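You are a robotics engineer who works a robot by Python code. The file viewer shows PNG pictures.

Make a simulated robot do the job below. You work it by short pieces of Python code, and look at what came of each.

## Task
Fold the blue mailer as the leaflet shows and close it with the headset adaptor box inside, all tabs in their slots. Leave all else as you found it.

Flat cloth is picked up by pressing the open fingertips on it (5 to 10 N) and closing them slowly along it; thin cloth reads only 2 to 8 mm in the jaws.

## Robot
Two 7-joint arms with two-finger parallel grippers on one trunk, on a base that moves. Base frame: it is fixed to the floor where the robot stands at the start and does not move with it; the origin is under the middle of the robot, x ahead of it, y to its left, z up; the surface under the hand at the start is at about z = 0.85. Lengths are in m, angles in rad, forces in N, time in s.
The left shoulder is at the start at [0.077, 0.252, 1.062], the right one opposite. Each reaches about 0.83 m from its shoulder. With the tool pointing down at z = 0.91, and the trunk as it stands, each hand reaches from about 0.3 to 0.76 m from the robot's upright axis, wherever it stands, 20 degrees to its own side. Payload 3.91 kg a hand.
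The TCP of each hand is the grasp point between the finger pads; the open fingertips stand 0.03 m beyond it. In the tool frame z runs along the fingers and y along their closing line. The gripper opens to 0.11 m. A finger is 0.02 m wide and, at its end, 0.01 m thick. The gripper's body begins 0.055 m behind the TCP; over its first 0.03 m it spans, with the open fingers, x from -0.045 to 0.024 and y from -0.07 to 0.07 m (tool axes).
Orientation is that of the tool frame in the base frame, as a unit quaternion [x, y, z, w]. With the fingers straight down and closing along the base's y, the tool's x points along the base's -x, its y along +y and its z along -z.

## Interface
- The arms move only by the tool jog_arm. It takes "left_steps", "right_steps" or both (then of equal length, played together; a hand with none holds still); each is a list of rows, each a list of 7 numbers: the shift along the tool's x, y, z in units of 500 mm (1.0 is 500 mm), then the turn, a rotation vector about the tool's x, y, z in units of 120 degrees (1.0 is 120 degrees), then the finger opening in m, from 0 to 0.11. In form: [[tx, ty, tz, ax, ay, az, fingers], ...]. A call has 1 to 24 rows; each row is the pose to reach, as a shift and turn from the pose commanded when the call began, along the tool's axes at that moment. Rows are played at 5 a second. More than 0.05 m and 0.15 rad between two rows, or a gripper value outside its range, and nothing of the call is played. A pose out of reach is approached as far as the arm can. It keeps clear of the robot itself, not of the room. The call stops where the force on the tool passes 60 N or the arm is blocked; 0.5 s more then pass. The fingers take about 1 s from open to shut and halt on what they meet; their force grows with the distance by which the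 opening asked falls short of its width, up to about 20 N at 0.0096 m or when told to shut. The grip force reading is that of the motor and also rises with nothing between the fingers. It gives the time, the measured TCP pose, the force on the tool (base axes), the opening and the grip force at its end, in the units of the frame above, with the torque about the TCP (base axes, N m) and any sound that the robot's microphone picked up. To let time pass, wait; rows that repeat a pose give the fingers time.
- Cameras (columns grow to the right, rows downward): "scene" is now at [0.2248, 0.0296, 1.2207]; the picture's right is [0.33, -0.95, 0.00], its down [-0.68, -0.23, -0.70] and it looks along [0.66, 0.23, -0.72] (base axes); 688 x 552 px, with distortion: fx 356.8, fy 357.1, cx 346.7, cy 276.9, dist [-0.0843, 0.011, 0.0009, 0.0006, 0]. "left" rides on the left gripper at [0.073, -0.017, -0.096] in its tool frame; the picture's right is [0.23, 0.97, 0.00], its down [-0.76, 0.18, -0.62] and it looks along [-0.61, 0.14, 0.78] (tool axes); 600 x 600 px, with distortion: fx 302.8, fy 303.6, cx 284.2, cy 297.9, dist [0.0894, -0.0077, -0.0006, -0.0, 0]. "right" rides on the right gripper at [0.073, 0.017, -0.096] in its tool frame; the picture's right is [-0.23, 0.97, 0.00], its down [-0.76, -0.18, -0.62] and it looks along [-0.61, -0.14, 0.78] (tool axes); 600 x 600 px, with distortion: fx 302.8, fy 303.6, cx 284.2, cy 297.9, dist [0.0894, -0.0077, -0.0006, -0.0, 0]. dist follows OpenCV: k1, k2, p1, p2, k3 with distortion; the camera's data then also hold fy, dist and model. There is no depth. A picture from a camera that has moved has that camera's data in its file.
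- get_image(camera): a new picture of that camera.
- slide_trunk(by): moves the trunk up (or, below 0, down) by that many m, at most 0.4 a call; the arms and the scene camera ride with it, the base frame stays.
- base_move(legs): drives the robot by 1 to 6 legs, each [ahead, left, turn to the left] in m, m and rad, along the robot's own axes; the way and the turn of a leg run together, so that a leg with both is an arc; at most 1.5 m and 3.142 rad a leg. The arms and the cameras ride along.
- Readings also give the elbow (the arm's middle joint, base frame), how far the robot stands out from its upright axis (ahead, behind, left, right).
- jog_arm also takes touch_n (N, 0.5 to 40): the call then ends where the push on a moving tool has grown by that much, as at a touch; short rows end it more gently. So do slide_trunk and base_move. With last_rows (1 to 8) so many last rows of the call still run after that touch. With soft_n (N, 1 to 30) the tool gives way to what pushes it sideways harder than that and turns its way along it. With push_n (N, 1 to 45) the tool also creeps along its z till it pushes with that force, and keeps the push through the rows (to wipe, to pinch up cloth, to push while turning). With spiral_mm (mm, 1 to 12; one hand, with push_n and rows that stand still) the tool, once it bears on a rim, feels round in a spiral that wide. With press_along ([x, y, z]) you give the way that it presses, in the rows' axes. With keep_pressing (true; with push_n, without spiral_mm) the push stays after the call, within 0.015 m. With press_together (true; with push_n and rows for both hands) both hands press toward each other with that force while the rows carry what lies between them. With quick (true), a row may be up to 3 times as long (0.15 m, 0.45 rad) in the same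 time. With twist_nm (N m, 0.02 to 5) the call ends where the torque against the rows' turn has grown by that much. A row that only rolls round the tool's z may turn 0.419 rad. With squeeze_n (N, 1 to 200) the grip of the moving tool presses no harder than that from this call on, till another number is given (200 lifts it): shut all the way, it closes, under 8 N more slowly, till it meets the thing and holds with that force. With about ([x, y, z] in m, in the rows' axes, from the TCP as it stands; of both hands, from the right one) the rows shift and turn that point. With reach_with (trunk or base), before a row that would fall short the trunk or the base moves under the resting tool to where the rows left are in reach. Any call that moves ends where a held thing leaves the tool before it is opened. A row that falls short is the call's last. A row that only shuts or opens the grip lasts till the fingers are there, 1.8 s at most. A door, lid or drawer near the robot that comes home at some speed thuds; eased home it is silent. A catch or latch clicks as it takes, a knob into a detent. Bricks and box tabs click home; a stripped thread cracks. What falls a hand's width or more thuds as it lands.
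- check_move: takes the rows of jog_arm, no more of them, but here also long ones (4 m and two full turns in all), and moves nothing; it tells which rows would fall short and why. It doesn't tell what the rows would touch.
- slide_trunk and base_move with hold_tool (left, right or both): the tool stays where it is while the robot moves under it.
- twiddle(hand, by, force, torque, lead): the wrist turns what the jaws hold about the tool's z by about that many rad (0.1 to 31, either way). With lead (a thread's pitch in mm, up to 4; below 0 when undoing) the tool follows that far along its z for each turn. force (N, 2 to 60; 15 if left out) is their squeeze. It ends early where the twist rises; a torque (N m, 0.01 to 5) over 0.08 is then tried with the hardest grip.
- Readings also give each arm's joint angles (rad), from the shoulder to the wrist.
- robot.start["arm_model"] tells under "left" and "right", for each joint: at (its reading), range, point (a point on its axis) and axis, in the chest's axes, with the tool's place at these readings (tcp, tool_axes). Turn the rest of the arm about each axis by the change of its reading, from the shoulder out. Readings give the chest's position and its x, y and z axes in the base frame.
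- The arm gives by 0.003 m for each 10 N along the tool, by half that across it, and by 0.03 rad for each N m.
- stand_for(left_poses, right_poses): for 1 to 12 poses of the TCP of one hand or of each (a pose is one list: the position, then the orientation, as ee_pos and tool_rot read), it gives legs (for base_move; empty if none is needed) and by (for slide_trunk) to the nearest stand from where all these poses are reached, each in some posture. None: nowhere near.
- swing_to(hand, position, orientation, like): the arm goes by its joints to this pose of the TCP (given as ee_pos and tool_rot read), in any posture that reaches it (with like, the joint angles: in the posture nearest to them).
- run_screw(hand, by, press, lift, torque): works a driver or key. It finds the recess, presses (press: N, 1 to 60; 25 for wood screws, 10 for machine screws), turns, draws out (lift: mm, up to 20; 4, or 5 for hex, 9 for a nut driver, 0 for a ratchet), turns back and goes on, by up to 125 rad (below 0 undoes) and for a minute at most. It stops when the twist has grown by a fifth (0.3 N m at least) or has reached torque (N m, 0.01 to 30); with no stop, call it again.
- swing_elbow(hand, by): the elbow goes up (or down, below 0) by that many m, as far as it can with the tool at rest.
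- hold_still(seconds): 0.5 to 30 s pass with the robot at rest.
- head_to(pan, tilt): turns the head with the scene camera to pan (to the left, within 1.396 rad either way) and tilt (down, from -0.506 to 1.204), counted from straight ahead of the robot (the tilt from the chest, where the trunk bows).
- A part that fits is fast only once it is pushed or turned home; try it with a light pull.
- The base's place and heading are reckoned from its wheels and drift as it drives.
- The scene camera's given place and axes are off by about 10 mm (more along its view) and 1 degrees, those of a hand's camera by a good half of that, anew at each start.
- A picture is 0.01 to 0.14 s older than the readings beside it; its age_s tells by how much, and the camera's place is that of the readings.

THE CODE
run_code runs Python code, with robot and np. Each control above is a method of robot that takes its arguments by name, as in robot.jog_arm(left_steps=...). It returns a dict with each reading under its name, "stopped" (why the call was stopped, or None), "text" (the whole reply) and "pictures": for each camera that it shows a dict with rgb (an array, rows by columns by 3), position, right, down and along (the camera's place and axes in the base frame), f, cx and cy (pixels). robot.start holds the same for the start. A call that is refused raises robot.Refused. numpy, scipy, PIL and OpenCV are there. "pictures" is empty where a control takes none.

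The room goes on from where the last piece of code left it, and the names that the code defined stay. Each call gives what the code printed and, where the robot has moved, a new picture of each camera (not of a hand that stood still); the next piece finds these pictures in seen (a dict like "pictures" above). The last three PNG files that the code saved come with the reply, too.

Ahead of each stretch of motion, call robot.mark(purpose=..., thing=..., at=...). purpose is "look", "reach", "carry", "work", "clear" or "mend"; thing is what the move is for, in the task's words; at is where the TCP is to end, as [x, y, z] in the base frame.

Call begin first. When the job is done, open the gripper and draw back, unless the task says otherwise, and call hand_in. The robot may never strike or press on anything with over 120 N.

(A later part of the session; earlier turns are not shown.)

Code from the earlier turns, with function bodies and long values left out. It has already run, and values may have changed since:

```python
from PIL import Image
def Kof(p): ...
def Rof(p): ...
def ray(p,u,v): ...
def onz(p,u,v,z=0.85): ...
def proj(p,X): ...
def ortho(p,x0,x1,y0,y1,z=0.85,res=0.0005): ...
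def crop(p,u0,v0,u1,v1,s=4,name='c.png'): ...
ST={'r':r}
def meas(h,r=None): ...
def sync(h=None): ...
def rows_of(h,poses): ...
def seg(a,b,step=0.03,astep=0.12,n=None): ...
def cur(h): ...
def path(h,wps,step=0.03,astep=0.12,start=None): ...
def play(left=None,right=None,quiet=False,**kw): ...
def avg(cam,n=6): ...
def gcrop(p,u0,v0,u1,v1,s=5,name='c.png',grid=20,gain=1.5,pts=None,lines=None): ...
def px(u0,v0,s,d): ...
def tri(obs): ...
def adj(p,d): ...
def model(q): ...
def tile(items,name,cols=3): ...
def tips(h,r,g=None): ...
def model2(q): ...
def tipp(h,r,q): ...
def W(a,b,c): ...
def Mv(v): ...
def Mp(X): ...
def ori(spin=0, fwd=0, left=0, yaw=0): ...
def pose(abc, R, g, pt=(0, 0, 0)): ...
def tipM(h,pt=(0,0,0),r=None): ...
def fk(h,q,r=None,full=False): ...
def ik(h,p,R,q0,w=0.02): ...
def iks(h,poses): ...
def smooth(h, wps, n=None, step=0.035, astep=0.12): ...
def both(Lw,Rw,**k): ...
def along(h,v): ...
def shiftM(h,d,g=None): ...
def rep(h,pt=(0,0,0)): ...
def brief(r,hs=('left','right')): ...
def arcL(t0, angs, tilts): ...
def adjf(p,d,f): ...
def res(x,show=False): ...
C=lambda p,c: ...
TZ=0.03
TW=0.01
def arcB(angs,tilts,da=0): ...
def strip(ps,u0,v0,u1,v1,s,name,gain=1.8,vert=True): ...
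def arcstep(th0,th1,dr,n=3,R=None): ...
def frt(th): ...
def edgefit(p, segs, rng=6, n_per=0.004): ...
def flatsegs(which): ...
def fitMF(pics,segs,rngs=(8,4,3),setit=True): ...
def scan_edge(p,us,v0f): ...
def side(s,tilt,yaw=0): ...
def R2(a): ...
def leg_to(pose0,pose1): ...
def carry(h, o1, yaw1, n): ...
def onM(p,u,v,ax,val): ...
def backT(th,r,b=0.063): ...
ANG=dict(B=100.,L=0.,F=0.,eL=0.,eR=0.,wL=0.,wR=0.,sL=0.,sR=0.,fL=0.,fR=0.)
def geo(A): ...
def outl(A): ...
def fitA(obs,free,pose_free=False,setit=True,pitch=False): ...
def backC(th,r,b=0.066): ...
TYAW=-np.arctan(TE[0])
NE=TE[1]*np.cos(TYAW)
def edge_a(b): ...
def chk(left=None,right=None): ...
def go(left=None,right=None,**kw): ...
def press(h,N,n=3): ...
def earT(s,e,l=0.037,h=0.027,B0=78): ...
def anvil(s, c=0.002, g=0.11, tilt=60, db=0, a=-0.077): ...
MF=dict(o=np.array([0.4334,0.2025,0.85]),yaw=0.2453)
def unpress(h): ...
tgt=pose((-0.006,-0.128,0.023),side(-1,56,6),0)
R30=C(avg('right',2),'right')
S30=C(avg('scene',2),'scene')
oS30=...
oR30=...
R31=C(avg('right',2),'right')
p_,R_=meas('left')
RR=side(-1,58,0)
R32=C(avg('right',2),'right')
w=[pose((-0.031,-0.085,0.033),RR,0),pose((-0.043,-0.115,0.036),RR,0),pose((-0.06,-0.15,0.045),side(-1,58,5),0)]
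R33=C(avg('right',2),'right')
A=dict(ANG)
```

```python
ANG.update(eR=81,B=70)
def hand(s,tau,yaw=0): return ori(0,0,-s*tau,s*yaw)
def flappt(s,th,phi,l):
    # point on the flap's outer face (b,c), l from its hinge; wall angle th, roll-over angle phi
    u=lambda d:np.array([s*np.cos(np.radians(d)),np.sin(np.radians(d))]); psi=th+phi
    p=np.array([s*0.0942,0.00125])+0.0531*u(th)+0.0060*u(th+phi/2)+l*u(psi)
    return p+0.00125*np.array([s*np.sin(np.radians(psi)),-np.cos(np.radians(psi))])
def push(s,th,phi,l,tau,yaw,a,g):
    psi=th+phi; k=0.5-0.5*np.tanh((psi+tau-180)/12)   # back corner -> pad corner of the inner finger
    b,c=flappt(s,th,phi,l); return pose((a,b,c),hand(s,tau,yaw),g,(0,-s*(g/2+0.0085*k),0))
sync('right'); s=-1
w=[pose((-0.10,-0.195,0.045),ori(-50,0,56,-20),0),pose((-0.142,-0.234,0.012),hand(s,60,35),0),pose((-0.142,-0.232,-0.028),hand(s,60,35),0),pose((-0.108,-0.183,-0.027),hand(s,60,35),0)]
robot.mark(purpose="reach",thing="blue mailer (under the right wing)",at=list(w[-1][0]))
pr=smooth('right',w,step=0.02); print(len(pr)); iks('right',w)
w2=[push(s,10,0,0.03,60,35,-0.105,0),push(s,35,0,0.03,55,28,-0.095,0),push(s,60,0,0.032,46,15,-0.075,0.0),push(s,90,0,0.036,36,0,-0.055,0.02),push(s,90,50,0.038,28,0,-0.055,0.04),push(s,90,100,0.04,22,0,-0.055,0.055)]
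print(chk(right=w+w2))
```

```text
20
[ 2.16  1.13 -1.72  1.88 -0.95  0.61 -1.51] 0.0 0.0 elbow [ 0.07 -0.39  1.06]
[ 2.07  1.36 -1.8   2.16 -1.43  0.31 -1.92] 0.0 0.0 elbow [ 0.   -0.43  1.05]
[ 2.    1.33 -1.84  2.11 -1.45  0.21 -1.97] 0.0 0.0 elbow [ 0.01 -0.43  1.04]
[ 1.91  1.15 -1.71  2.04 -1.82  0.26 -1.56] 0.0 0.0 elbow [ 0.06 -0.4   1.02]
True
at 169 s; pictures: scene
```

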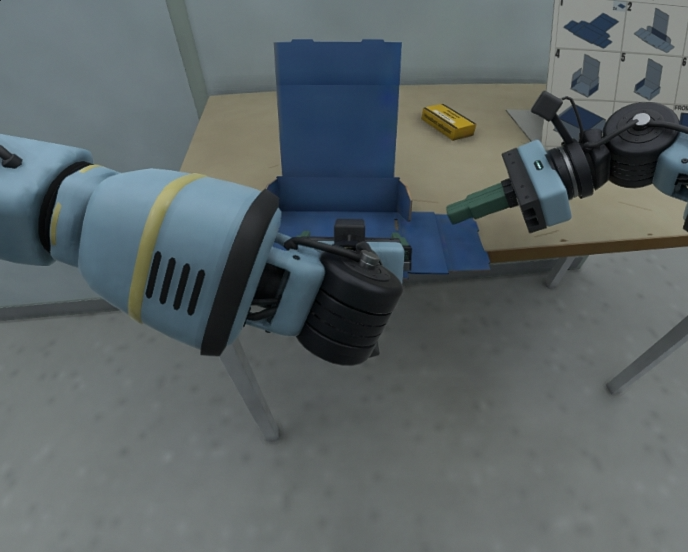

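```python
def boxpts(x,y,z,d=0.008):
    g=[np.linspace(a,b,max(2,int((b-a)/d)+1)) for a,b in (x,y,z)]; P=np.stack(np.meshgrid(*g,indexing='ij'),-1).reshape(-1,3)
    on=np.zeros(len(P),bool)
    for k,(a,b) in enumerate((x,y,z)): on|=np.isclose(P[:,k],a)|np.isclose(P[:,k],b)
    return P[on]
def cloud(h,g):
    cy=0.017 if h=='right' else -0.017; d={}
    d['fingers']=np.vstack([boxpts((-0.01,0.01),sorted((s*g/2,s*(g/2+t))),z,0.005) for s in (1,-1) for t,z in ((0.01,(0.005,0.03)),(0.017,(-0.055,0.005)))])
    d['body']=np.vstack([boxpts((-0.026,0.026),(-0.072,0.072),(-0.115,-0.055)),boxpts((-0.046,-0.024),(-0.022,0.022),(-0.105,-0.055)),boxpts((-0.04,0.04),(-0.04,0.04),(-0.15,-0.115)),boxpts((-0.05,0.05),(-0.05,0.05),(-0.24,-0.15),0.015)])
    d['cam']=boxpts((0.058,0.098),(cy-0.018,cy+0.018),(-0.128,-0.088))
    return d
def table_clear(h,poses):
    out={}
    for i,(p,R,g) in enumerate(poses):
        for k,P in cloud(h,g).items():
            X=R.apply(P)+p; n=X[:,:2]@[np.cos(TYAW),np.sin(TYAW)]; d1=NE-n; d2=X[:,2]-0.85
            d=np.where((d1>0)&(d2>0),np.hypot(d1,d2),np.maximum(d1,d2)).min()
            if k not in out or d<out[k][0]: out[k]=(round(float(d),4),i)
    return out
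from scipy.spatial import cKDTree
def hands_clear(Lp,Rp):
    n=max(len(Lp),len(Rp)); pad=lambda P:list(P)+[P[-1]]*(n-len(P)); o=[]
    for (p,R,g),(q,S,f) in zip(pad(Lp),pad(Rp)):
        A=R.apply(np.vstack(list(cloud('left',g).values())))+p; B=S.apply(np.vstack(list(cloud('right',f).values())))+q
        o.append(cKDTree(A).query(B)[0].min())
    return np.round(o,3)
print(table_clear('right',pr+w2)); print(hands_clear([cur('left')],w+w2))
tc=table_clear('right',pr); assert min(v[0] for v in tc.values())>0.004
r=go(right=pr)
```

```text
{'fingers': (0.0152, 19), 'body': (0.0451, 19), 'cam': (0.1402, 19)}
[0.096 0.132 0.139 0.088 0.083 0.07  0.063 0.059 0.041 0.019]
right tip mm [-106.4 -181.1  -26.7] err [1.7 1.9 0.3] aerr [ 0.003  0.006 -0.001] F [ 0.3  0.5 -0.3] T [-0.01  0.04 -0.02] open 0.0 gf 15.7
  t 173.6 []
at 174 s; pictures: scene, right
```

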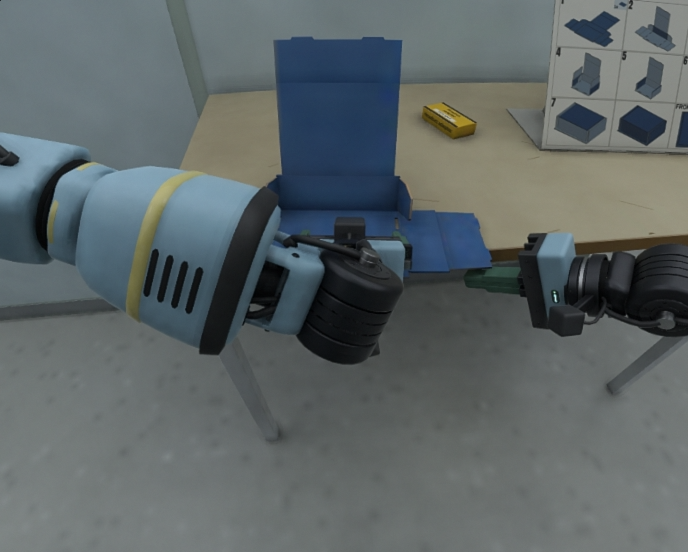

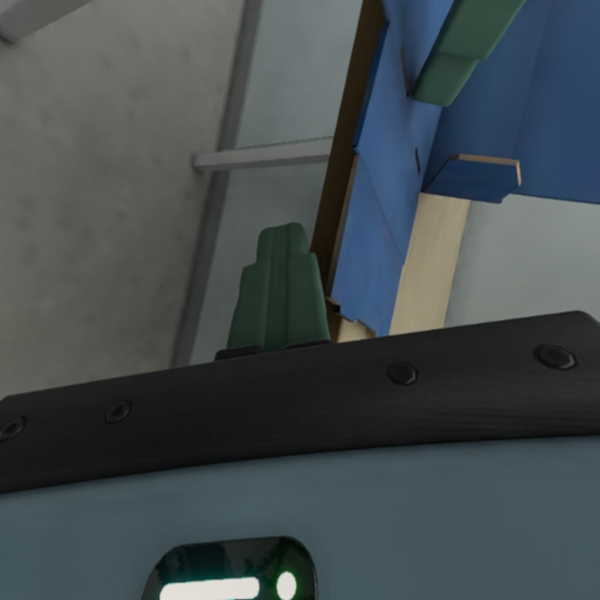

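```python
w2=[push(s,5,0,0.03,60,35,-0.105,0),push(s,20,0,0.03,59,33,-0.102,0),push(s,35,0,0.03,55,28,-0.095,0),push(s,48,0,0.031,51,22,-0.085,0),push(s,60,0,0.032,46,15,-0.075,0.0),push(s,75,0,0.034,41,7,-0.064,0.005),push(s,90,6,0.036,36,0,-0.055,0.015)]
robot.mark(purpose="work",thing="blue mailer (right wall up)",at=list(w2[-1][0]))
r=go(right=smooth('right',w2,step=0.012)); brief(r,['left'])
R34=C(avg('right',2),'right'); L34=C(avg('left',2),'left'); S34=C(avg('scene',2),'scene'); A=dict(ANG); A.update(wR=90,sR=3,fR=3,eR=90)
gcrop(S34,330,100,530,300,5,'a.png',lines=outl(A)[12:15]); gcrop(L34,0,150,300,380,4,'b.png',gain=2)
```

```text
right tip mm [ -54.8 -104.1   88.7] err [0.3 0.  1.8] aerr [ 0.005  0.006 -0.002] F [ 1.4 -1.1 -0.4] T [-0.03  0.01  0.01] open 0.0146 gf 0.0
  t 177.8 []
left tip mm [-72.1 -21.4  11.2] err [ 0.   0.  -0.1] aerr [ 0.002 -0.002  0.001] F [-0.4  0.5 22.7] T [ 0.15 -0.45 -0.05] open 0.1098 gf 0.1
  t 177.8 []
at 178 s; pictures: scene, right, a.png, b.png
```

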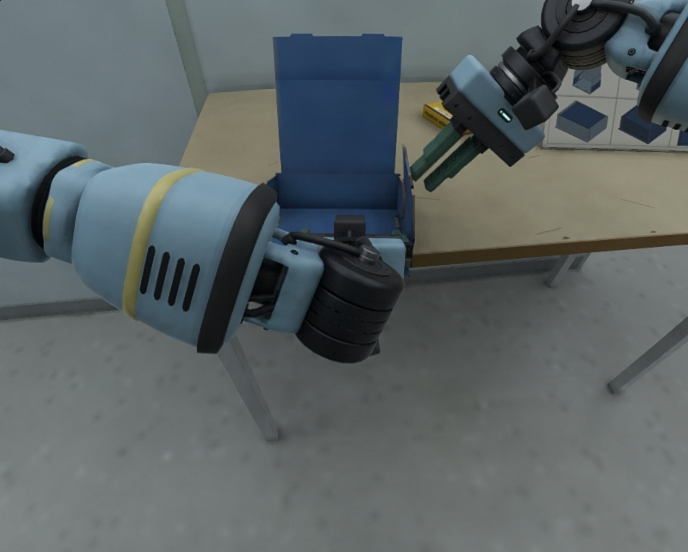

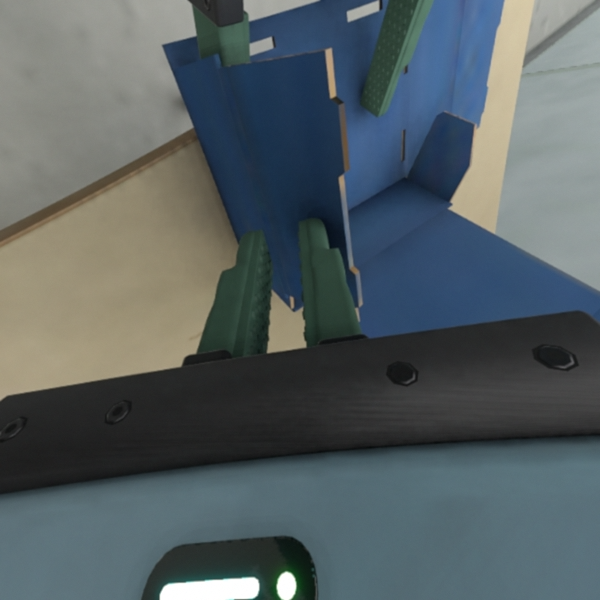

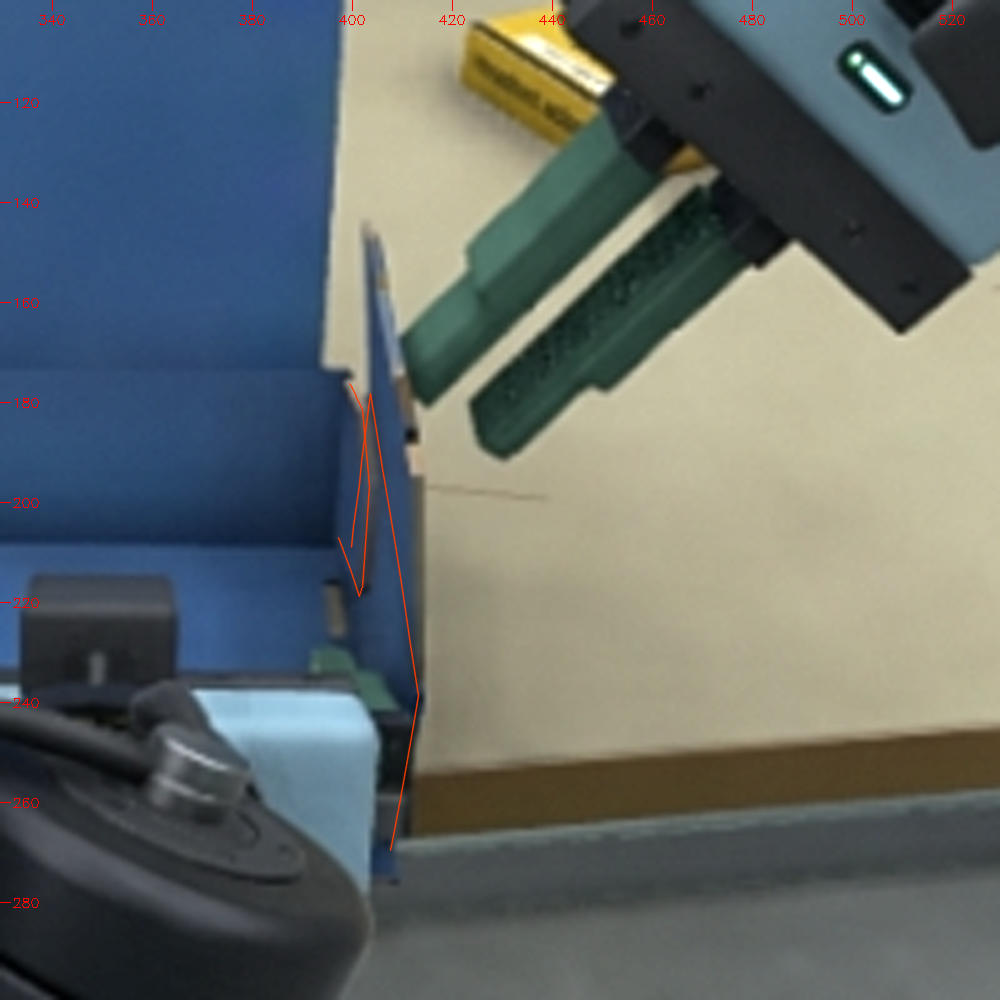

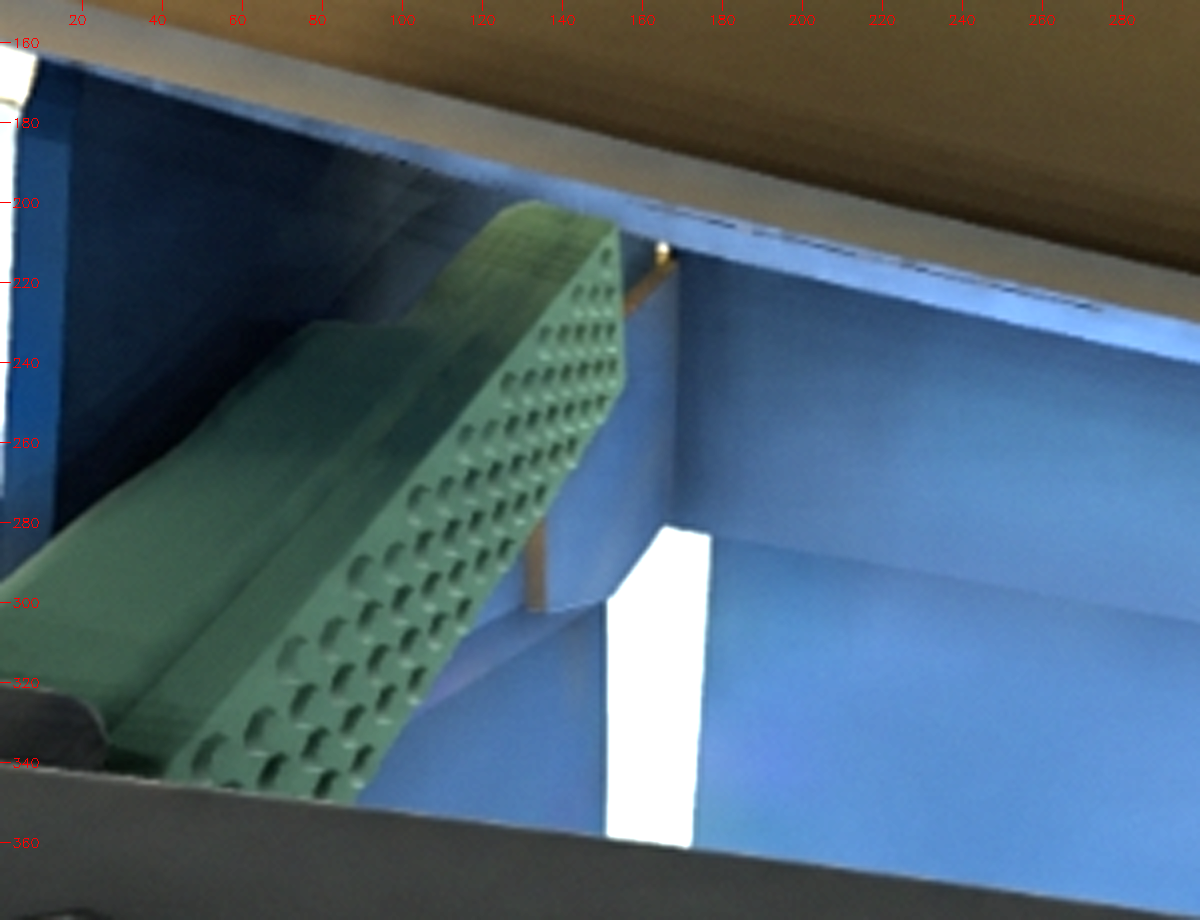

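```python
w3=[push(s,91,ph,0.037,tau,0,-0.052,g) for ph,tau,g in ((20,35,0.018),(35,34,0.021),(50,33,0.024),(65,32,0.027))]
robot.mark(purpose="work",thing="blue mailer (right inner flap over)",at=list(w3[-1][0]))
r=go(right=smooth('right',w3,step=0.008)); brief(r,['left'])
def look(nameL='b.png',side_=-1):
    global Lx,Rx,Sx
    Rx=C(avg('right',2),'right'); Lx=C(avg('left',2),'left'); Sx=C(avg('scene',2),'scene')
    if side_<0: gcrop(Sx,310,120,480,290,6,'a.png',gain=1.8); gcrop(Lx,0,150,300,380,4,nameL,gain=2)
    else: gcrop(Sx,210,120,380,290,6,'a.png',gain=1.8); gcrop(Rx,290,140,600,370,4,nameL,gain=2)
look()
```

```text
right tip mm [-51.2 -69.9  68.5] err [ 0.9 -0.4  1. ] aerr [ 0.003  0.003 -0.002] F [ 1.  -2.1  3.8] T [ 0.03  0.03 -0.01] open 0.0273 gf 1.1
  t 180.1 []
left tip mm [-71.7 -19.5  11.4] err [0.4 1.9 0. ] aerr [ 0.003 -0.005 -0.001] F [ 0.9  3.2 22.4] T [ 0.1  -0.49 -0.1 ] open 0.1093 gf 0.1
  t 180.1 []
at 180 s; pictures: scene, right, a.png, b.png
```

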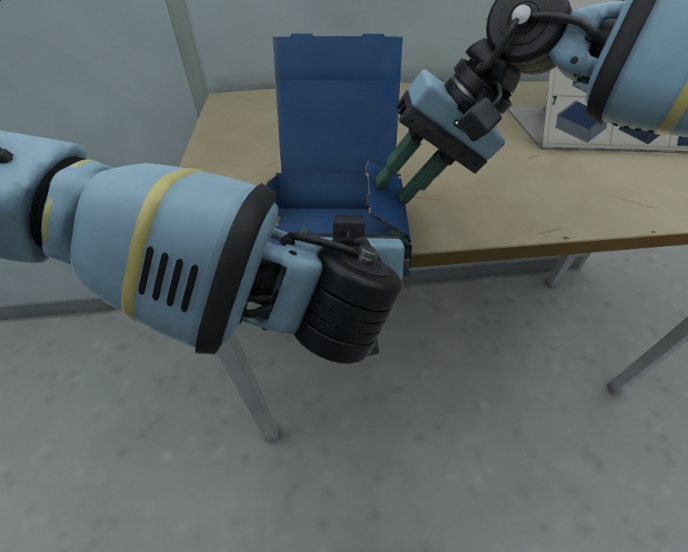

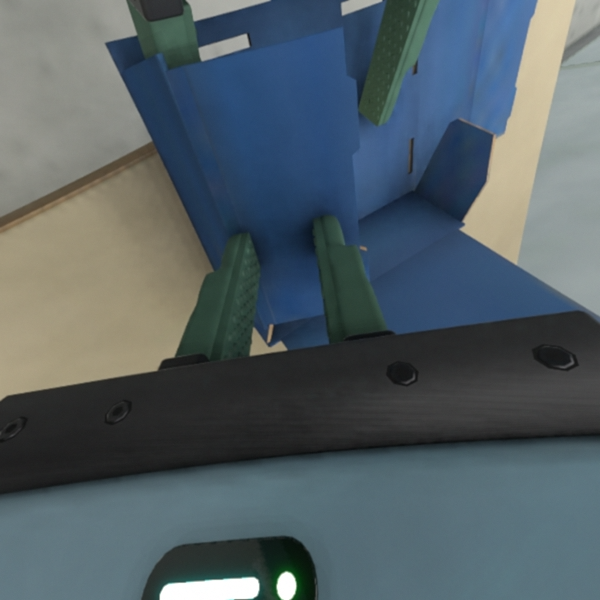

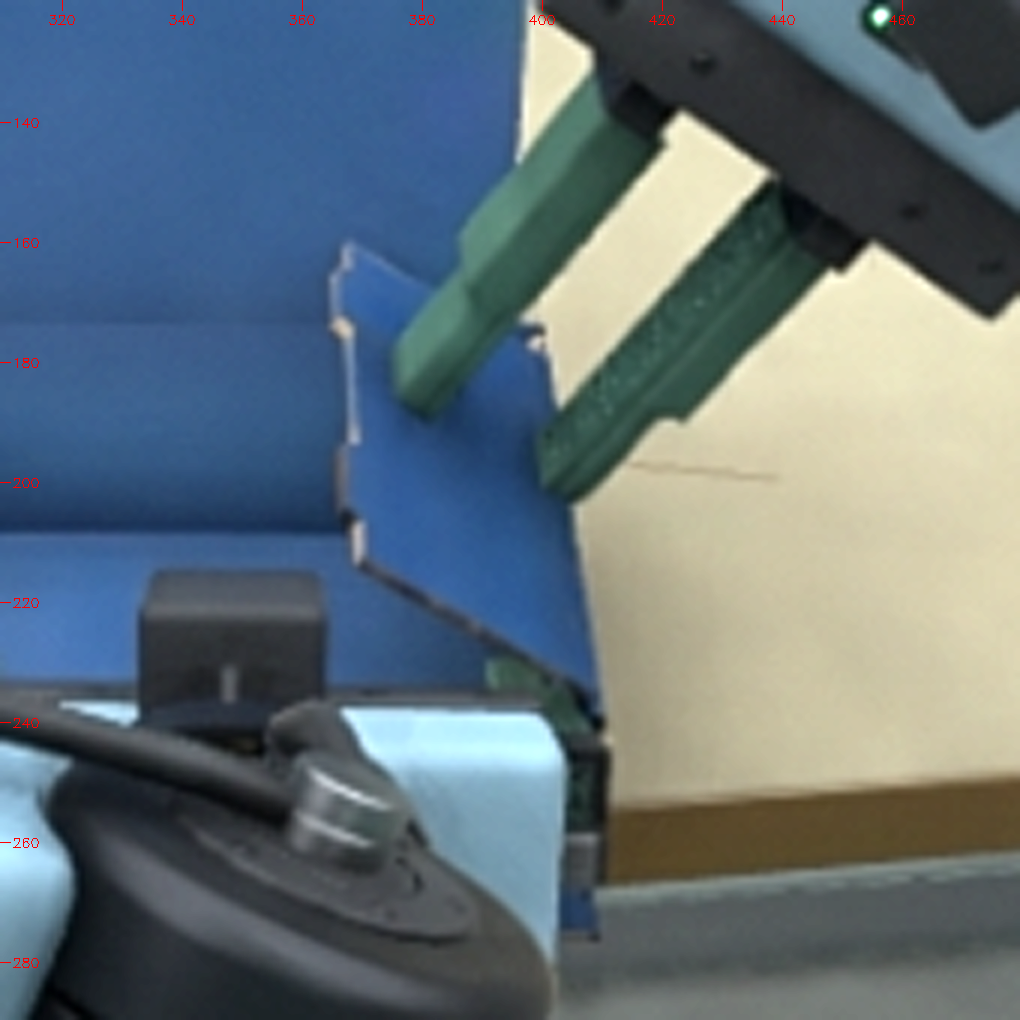

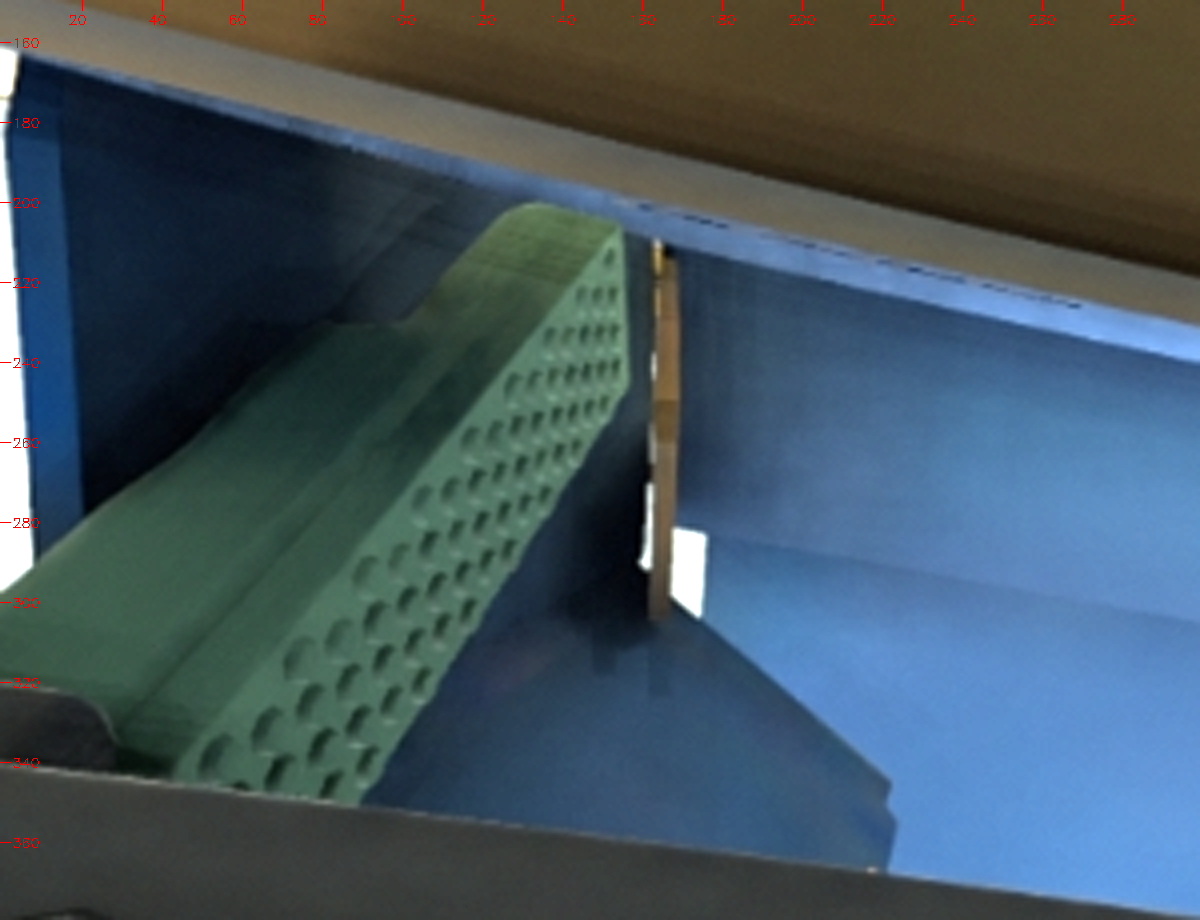

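```python
def gfor(s,th,phi,l,tau,gap=0.003):
    b,c=flappt(s,th,phi,l); return (0.0955+gap-abs(b))/np.cos(np.radians(tau))
w4=[push(s,91,67,0.038,21,0,-0.05,0.034),push(s,91,72,0.038,16,0,-0.05,0.046),push(s,90.5,82,0.038,16,0,-0.049,0.05),push(s,90,94,0.038,18,0,-0.048,0.05)]
print(gfor(s,90,94,0.038,18),hands_clear([cur('left')],w4))
r=go(right=smooth('right',w4,step=0.007,astep=0.08)); brief(r,['left']); look()
```

```text
0.04908514994841888 [0.039 0.04  0.035 0.027]
right tip mm [-48.5 -76.1  51.9] err [-0.6 -0.3  2.6] aerr [ 0.001 -0.002  0.001] F [-1.  -1.1  2.8] T [0.08 0.01 0.02] open 0.0499 gf 0.1
  t 182.1 []
left tip mm [-71.8 -19.6  11.4] err [0.2 1.7 0.1] aerr [ 0.003 -0.002  0.002] F [-1.   2.3 21.3] T [ 0.14 -0.44 -0.06] open 0.1096 gf 0.1
  t 182.1 []
at 182 s; pictures: scene, right, a.png, b.png
```

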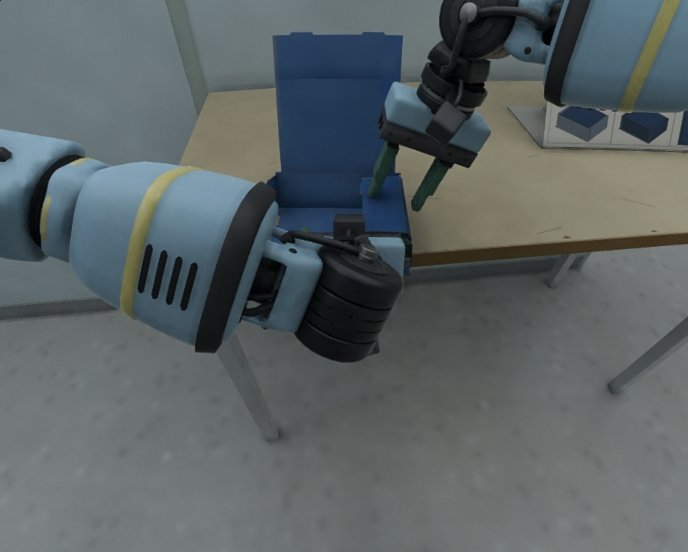

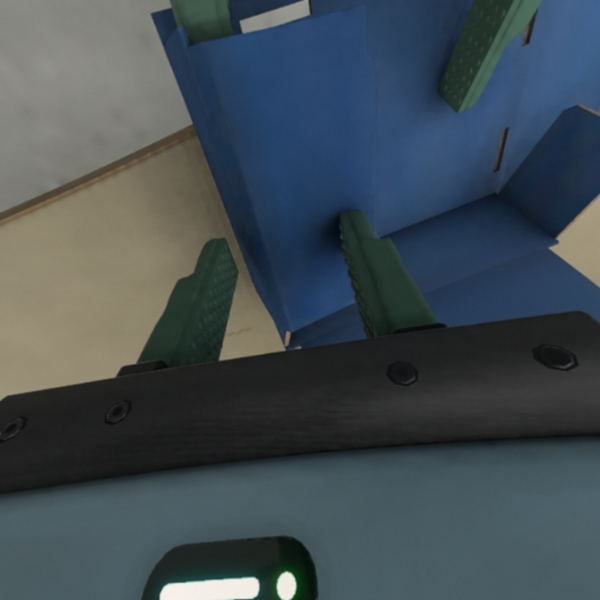

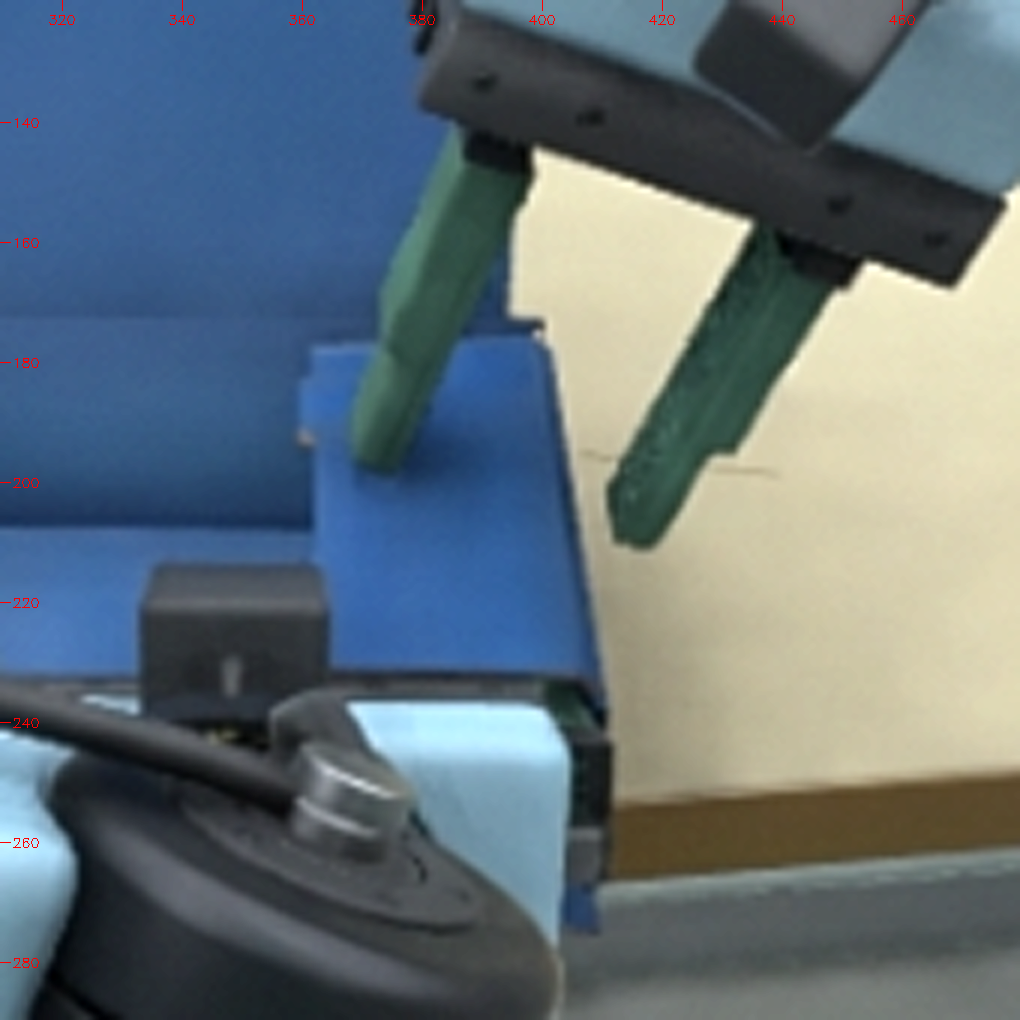

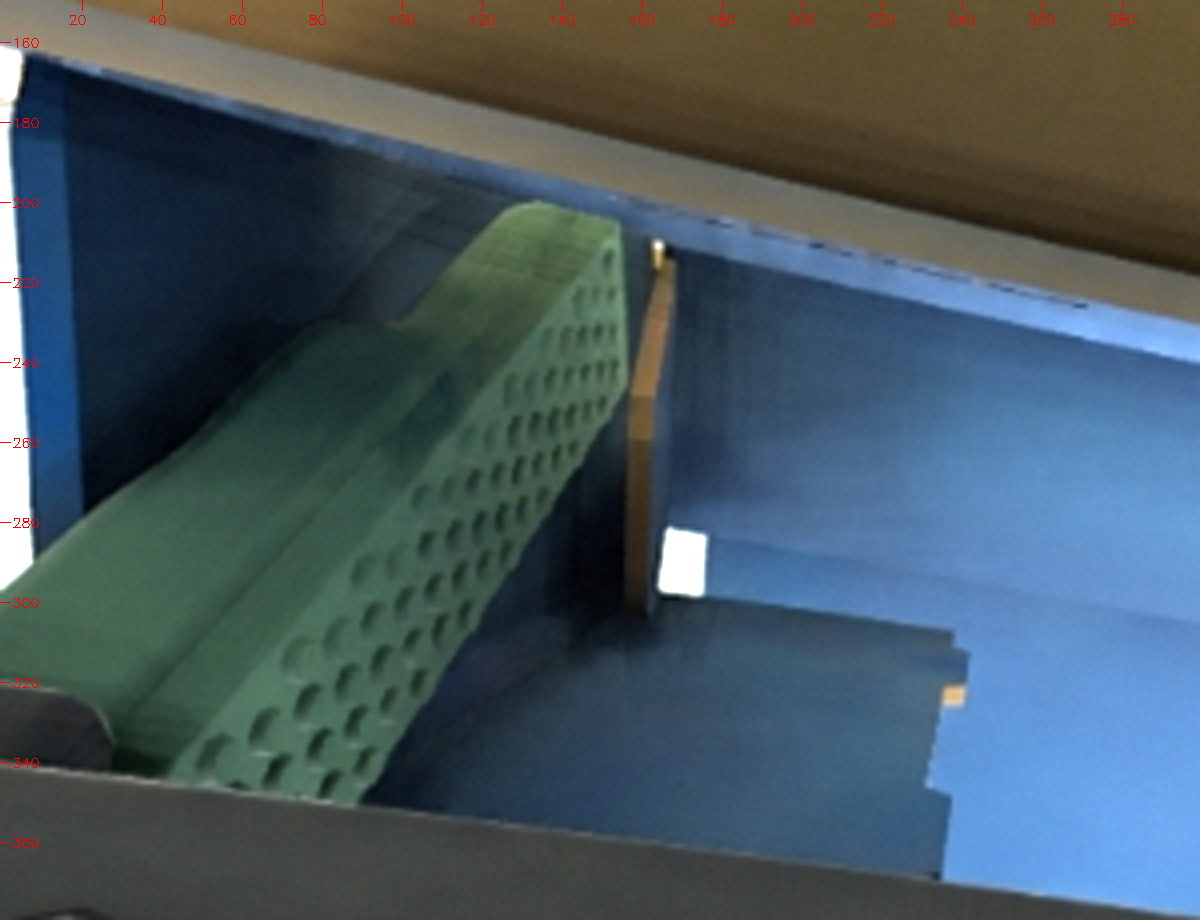

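```python
sync('left'); t=shiftM('left',(0,0.038,0),0.025)
robot.mark(purpose="clear",thing="blue mailer (room for the right inner flap)",at=list(t[0]))
r=go(left=path('left',[t],0.0065)+[t],push_n=14,press_along=along('left',(0,0,-1)),keep_pressing=True); sync('left'); brief(r,['right']); look()
```

```text
left tip mm [-72.9  18.8  10.7] err [-0.9  0.5 -0.4] aerr [-0.005  0.009 -0.003] F [-0.   0.7 14. ] T [ 0.02 -0.3  -0.01] open 0.0253 gf 0.1
  t 184.0 []
right tip mm [-47.  -75.1  50.6] err [0.9 0.6 1.3] aerr [ 0.001 -0.002  0.001] F [-1.2 -0.1  3.2] T [0.11 0.07 0.06] open 0.0503 gf 0.6
  t 184.0 []
at 184 s; pictures: scene, left, a.png, b.png
```

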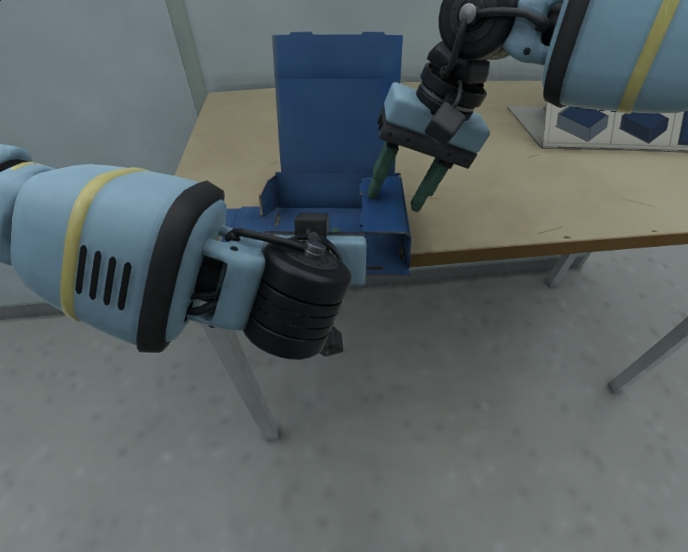

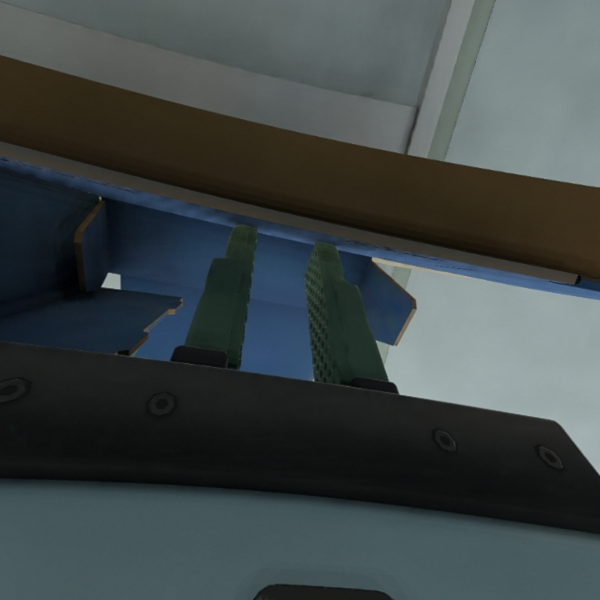

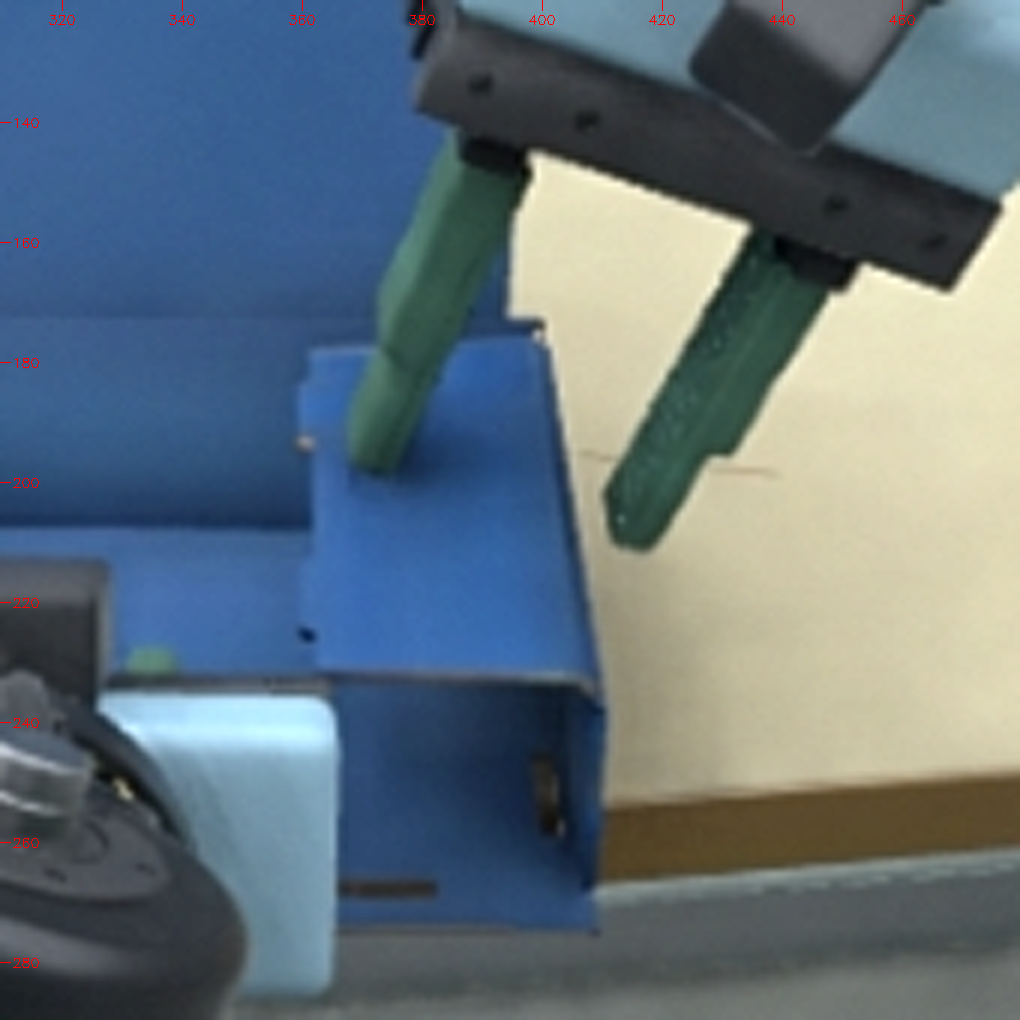

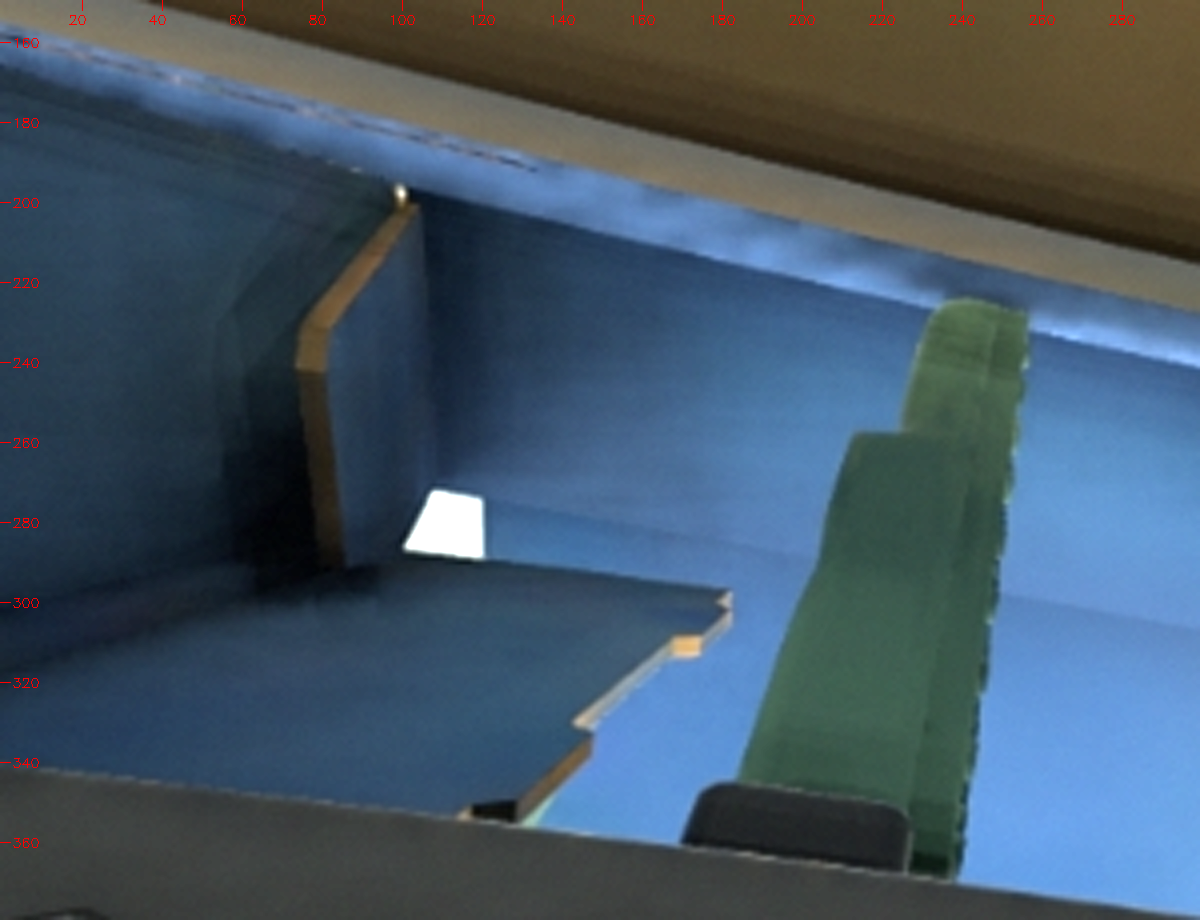

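```python
import inspect
look()
rep('left'); rep('right')
print(ST['r']['right_joints'] if 'right_joints' in ST['r'] else list(ST['r'].keys()))
gcrop(Rx,0,0,600,600,1.5,'c.png',gain=1.5)
```

```text
left tip [-72.9  18.8  10.7] F(M) [-0.   0.7 14. ] T(M) [ 0.02 -0.3  -0.01] open 0.0253
right tip [-47.  -75.1  50.6] F(M) [-1.2 -0.1  3.2] T(M) [0.11 0.07 0.06] open 0.0503
['stopped', 'text', 'time_s', 'left_ee_pos', 'left_tool_rot', 'left_wrist_force', 'left_still pressing with', 'left_ft_torque', 'left_opening', 'left_finger_force', 'left_joint angles', 'left_elbow', 'right_ee_pos', 'right_tool_rot', 'right_wrist_force', 'right_ft_torque', 'right_opening', 'right_finger_force', 'right_joint angles', 'right_elbow', "left joints allow a turn about the tool's z of", 'trunk travel left (down, up)', 'robot x, y, heading', 'stands out', 'chest position', 'chest axes', 'head pan, tilt', 'pictures']
at 184 s; pictures: a.png, b.png, c.png
```

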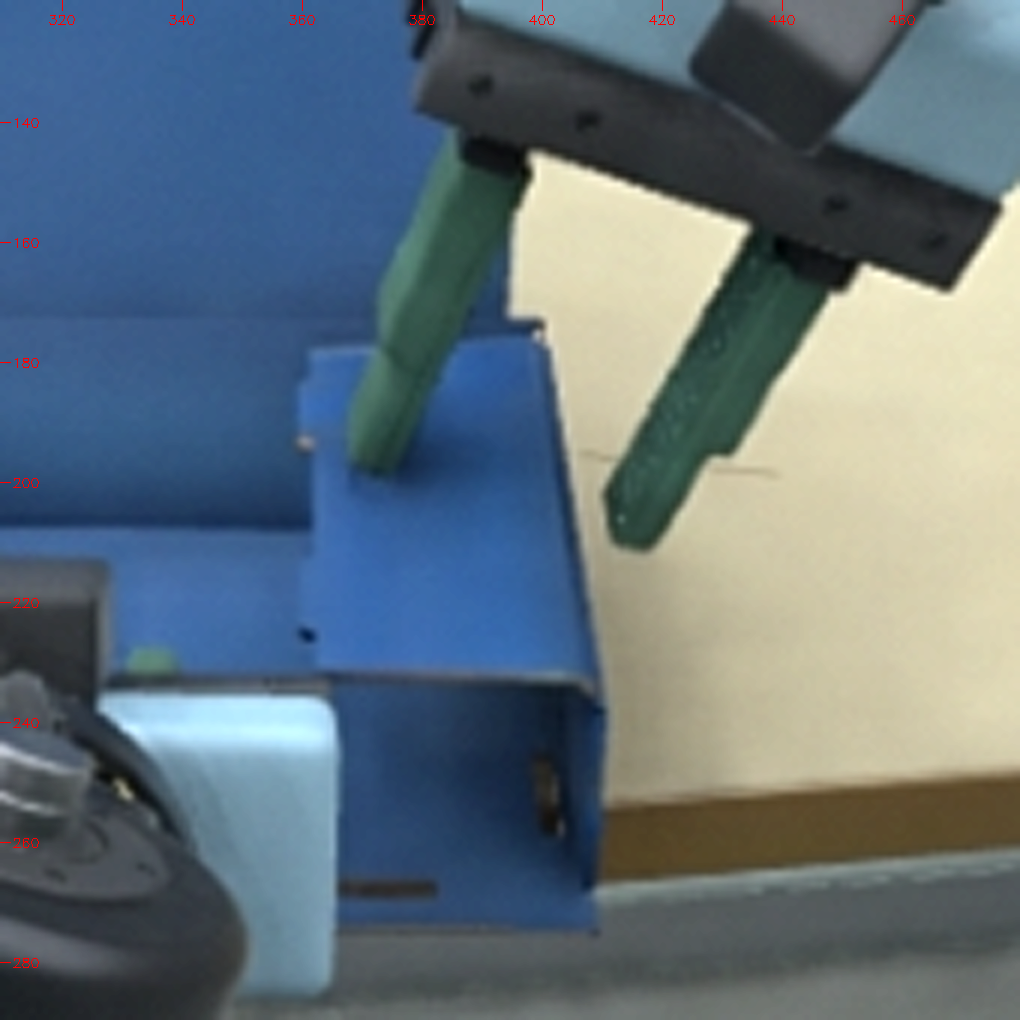

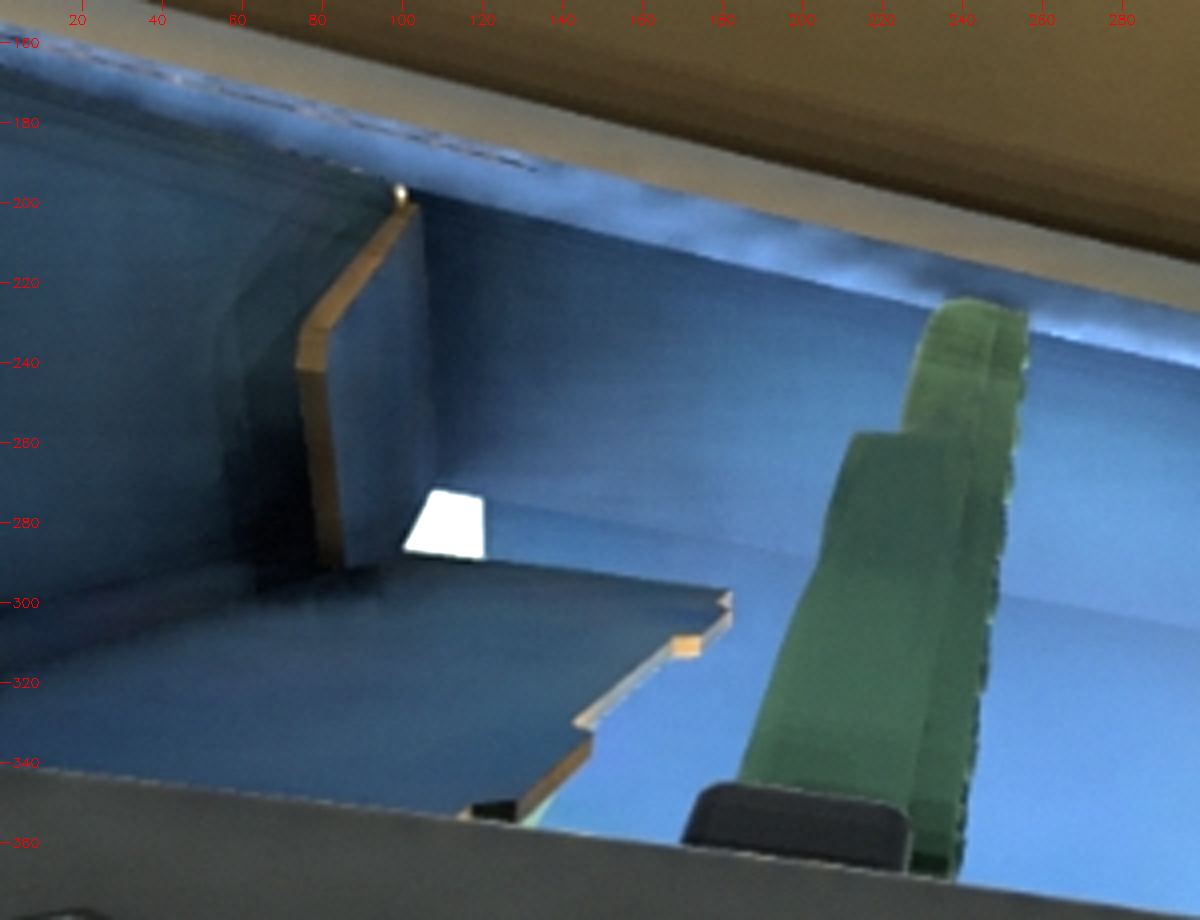

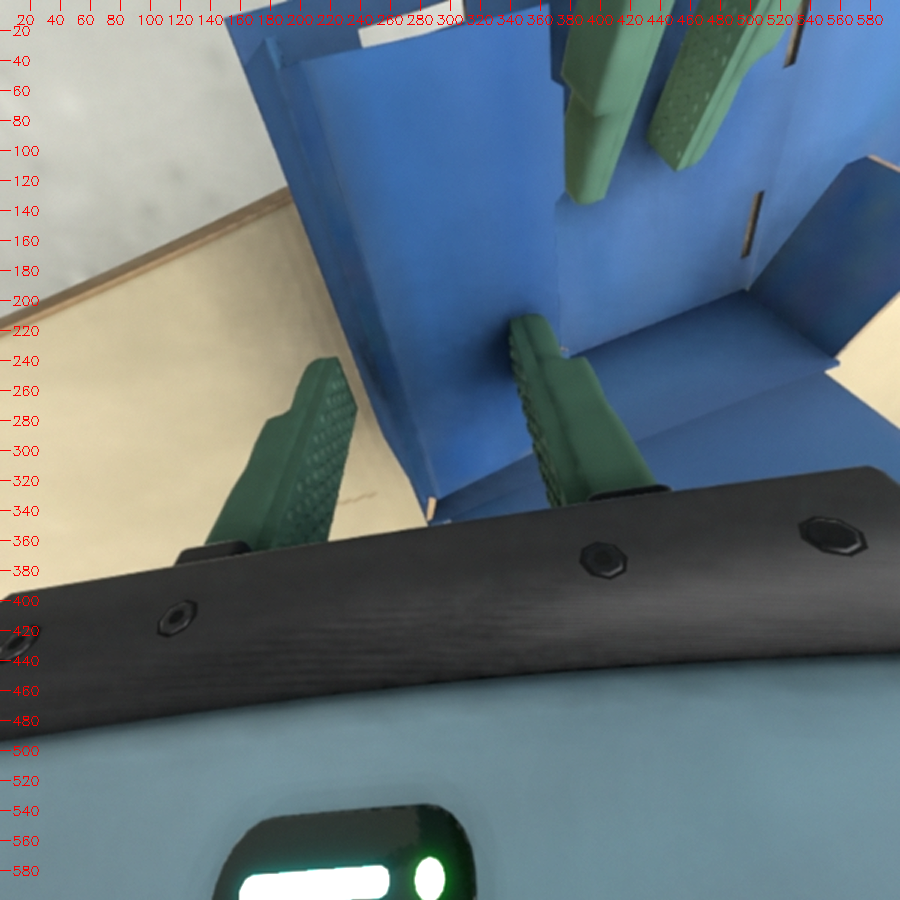

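```python
s=-1
plan=[(104,18),(114,17),(124,15),(134,12)]
wps=[]
for phi,tau in plan:
    g=gfor(s,90,phi,0.038,tau); w=push(s,90,phi,0.038,tau,0,-0.050,g); wps.append(w)
    print(phi,tau,round(g,4),np.round(Mp(w[0]+w[1].apply([0,0,TZ]))*1000,1), np.round(flappt(s,90,phi,0.038)*1000,1))
robot.mark(purpose='work',thing="mailer's right inner flap",at=[float(x) for x in wps[-1][0]])
r=go(right=path('right',wps,step=0.004,astep=0.05))
rep('right'); look()
gcrop(Rx,0,0,600,600,1.5,'c.png',gain=1.5)
```

```text
104 18 0.0486 [-50.  -75.4  42.5] [-52.3  50.1]
114 17 0.0466 [-50.  -76.2  36.5] [-53.9  43.3]
124 15 0.0433 [-50.  -77.6  31.4] [-56.7  37. ]
134 12 0.0389 [-50.  -79.5  27.2] [-60.5  31.2]
right tip mm [-48.9 -76.2  45.5] err [ 0.8  2.2 18.1] aerr [ 0.039 -0.01  -0.008] F [ 2.3  0.8 27.6] T [ 0.74 -0.02  0.05] open 0.0405 gf 4.0
  t 185.9 []
right tip [-48.9 -76.2  45.5] F(M) [ 2.3  0.8 27.6] T(M) [ 0.74 -0.02  0.05] open 0.0405
at 186 s; pictures: scene, right, a.png, b.png, c.png
```

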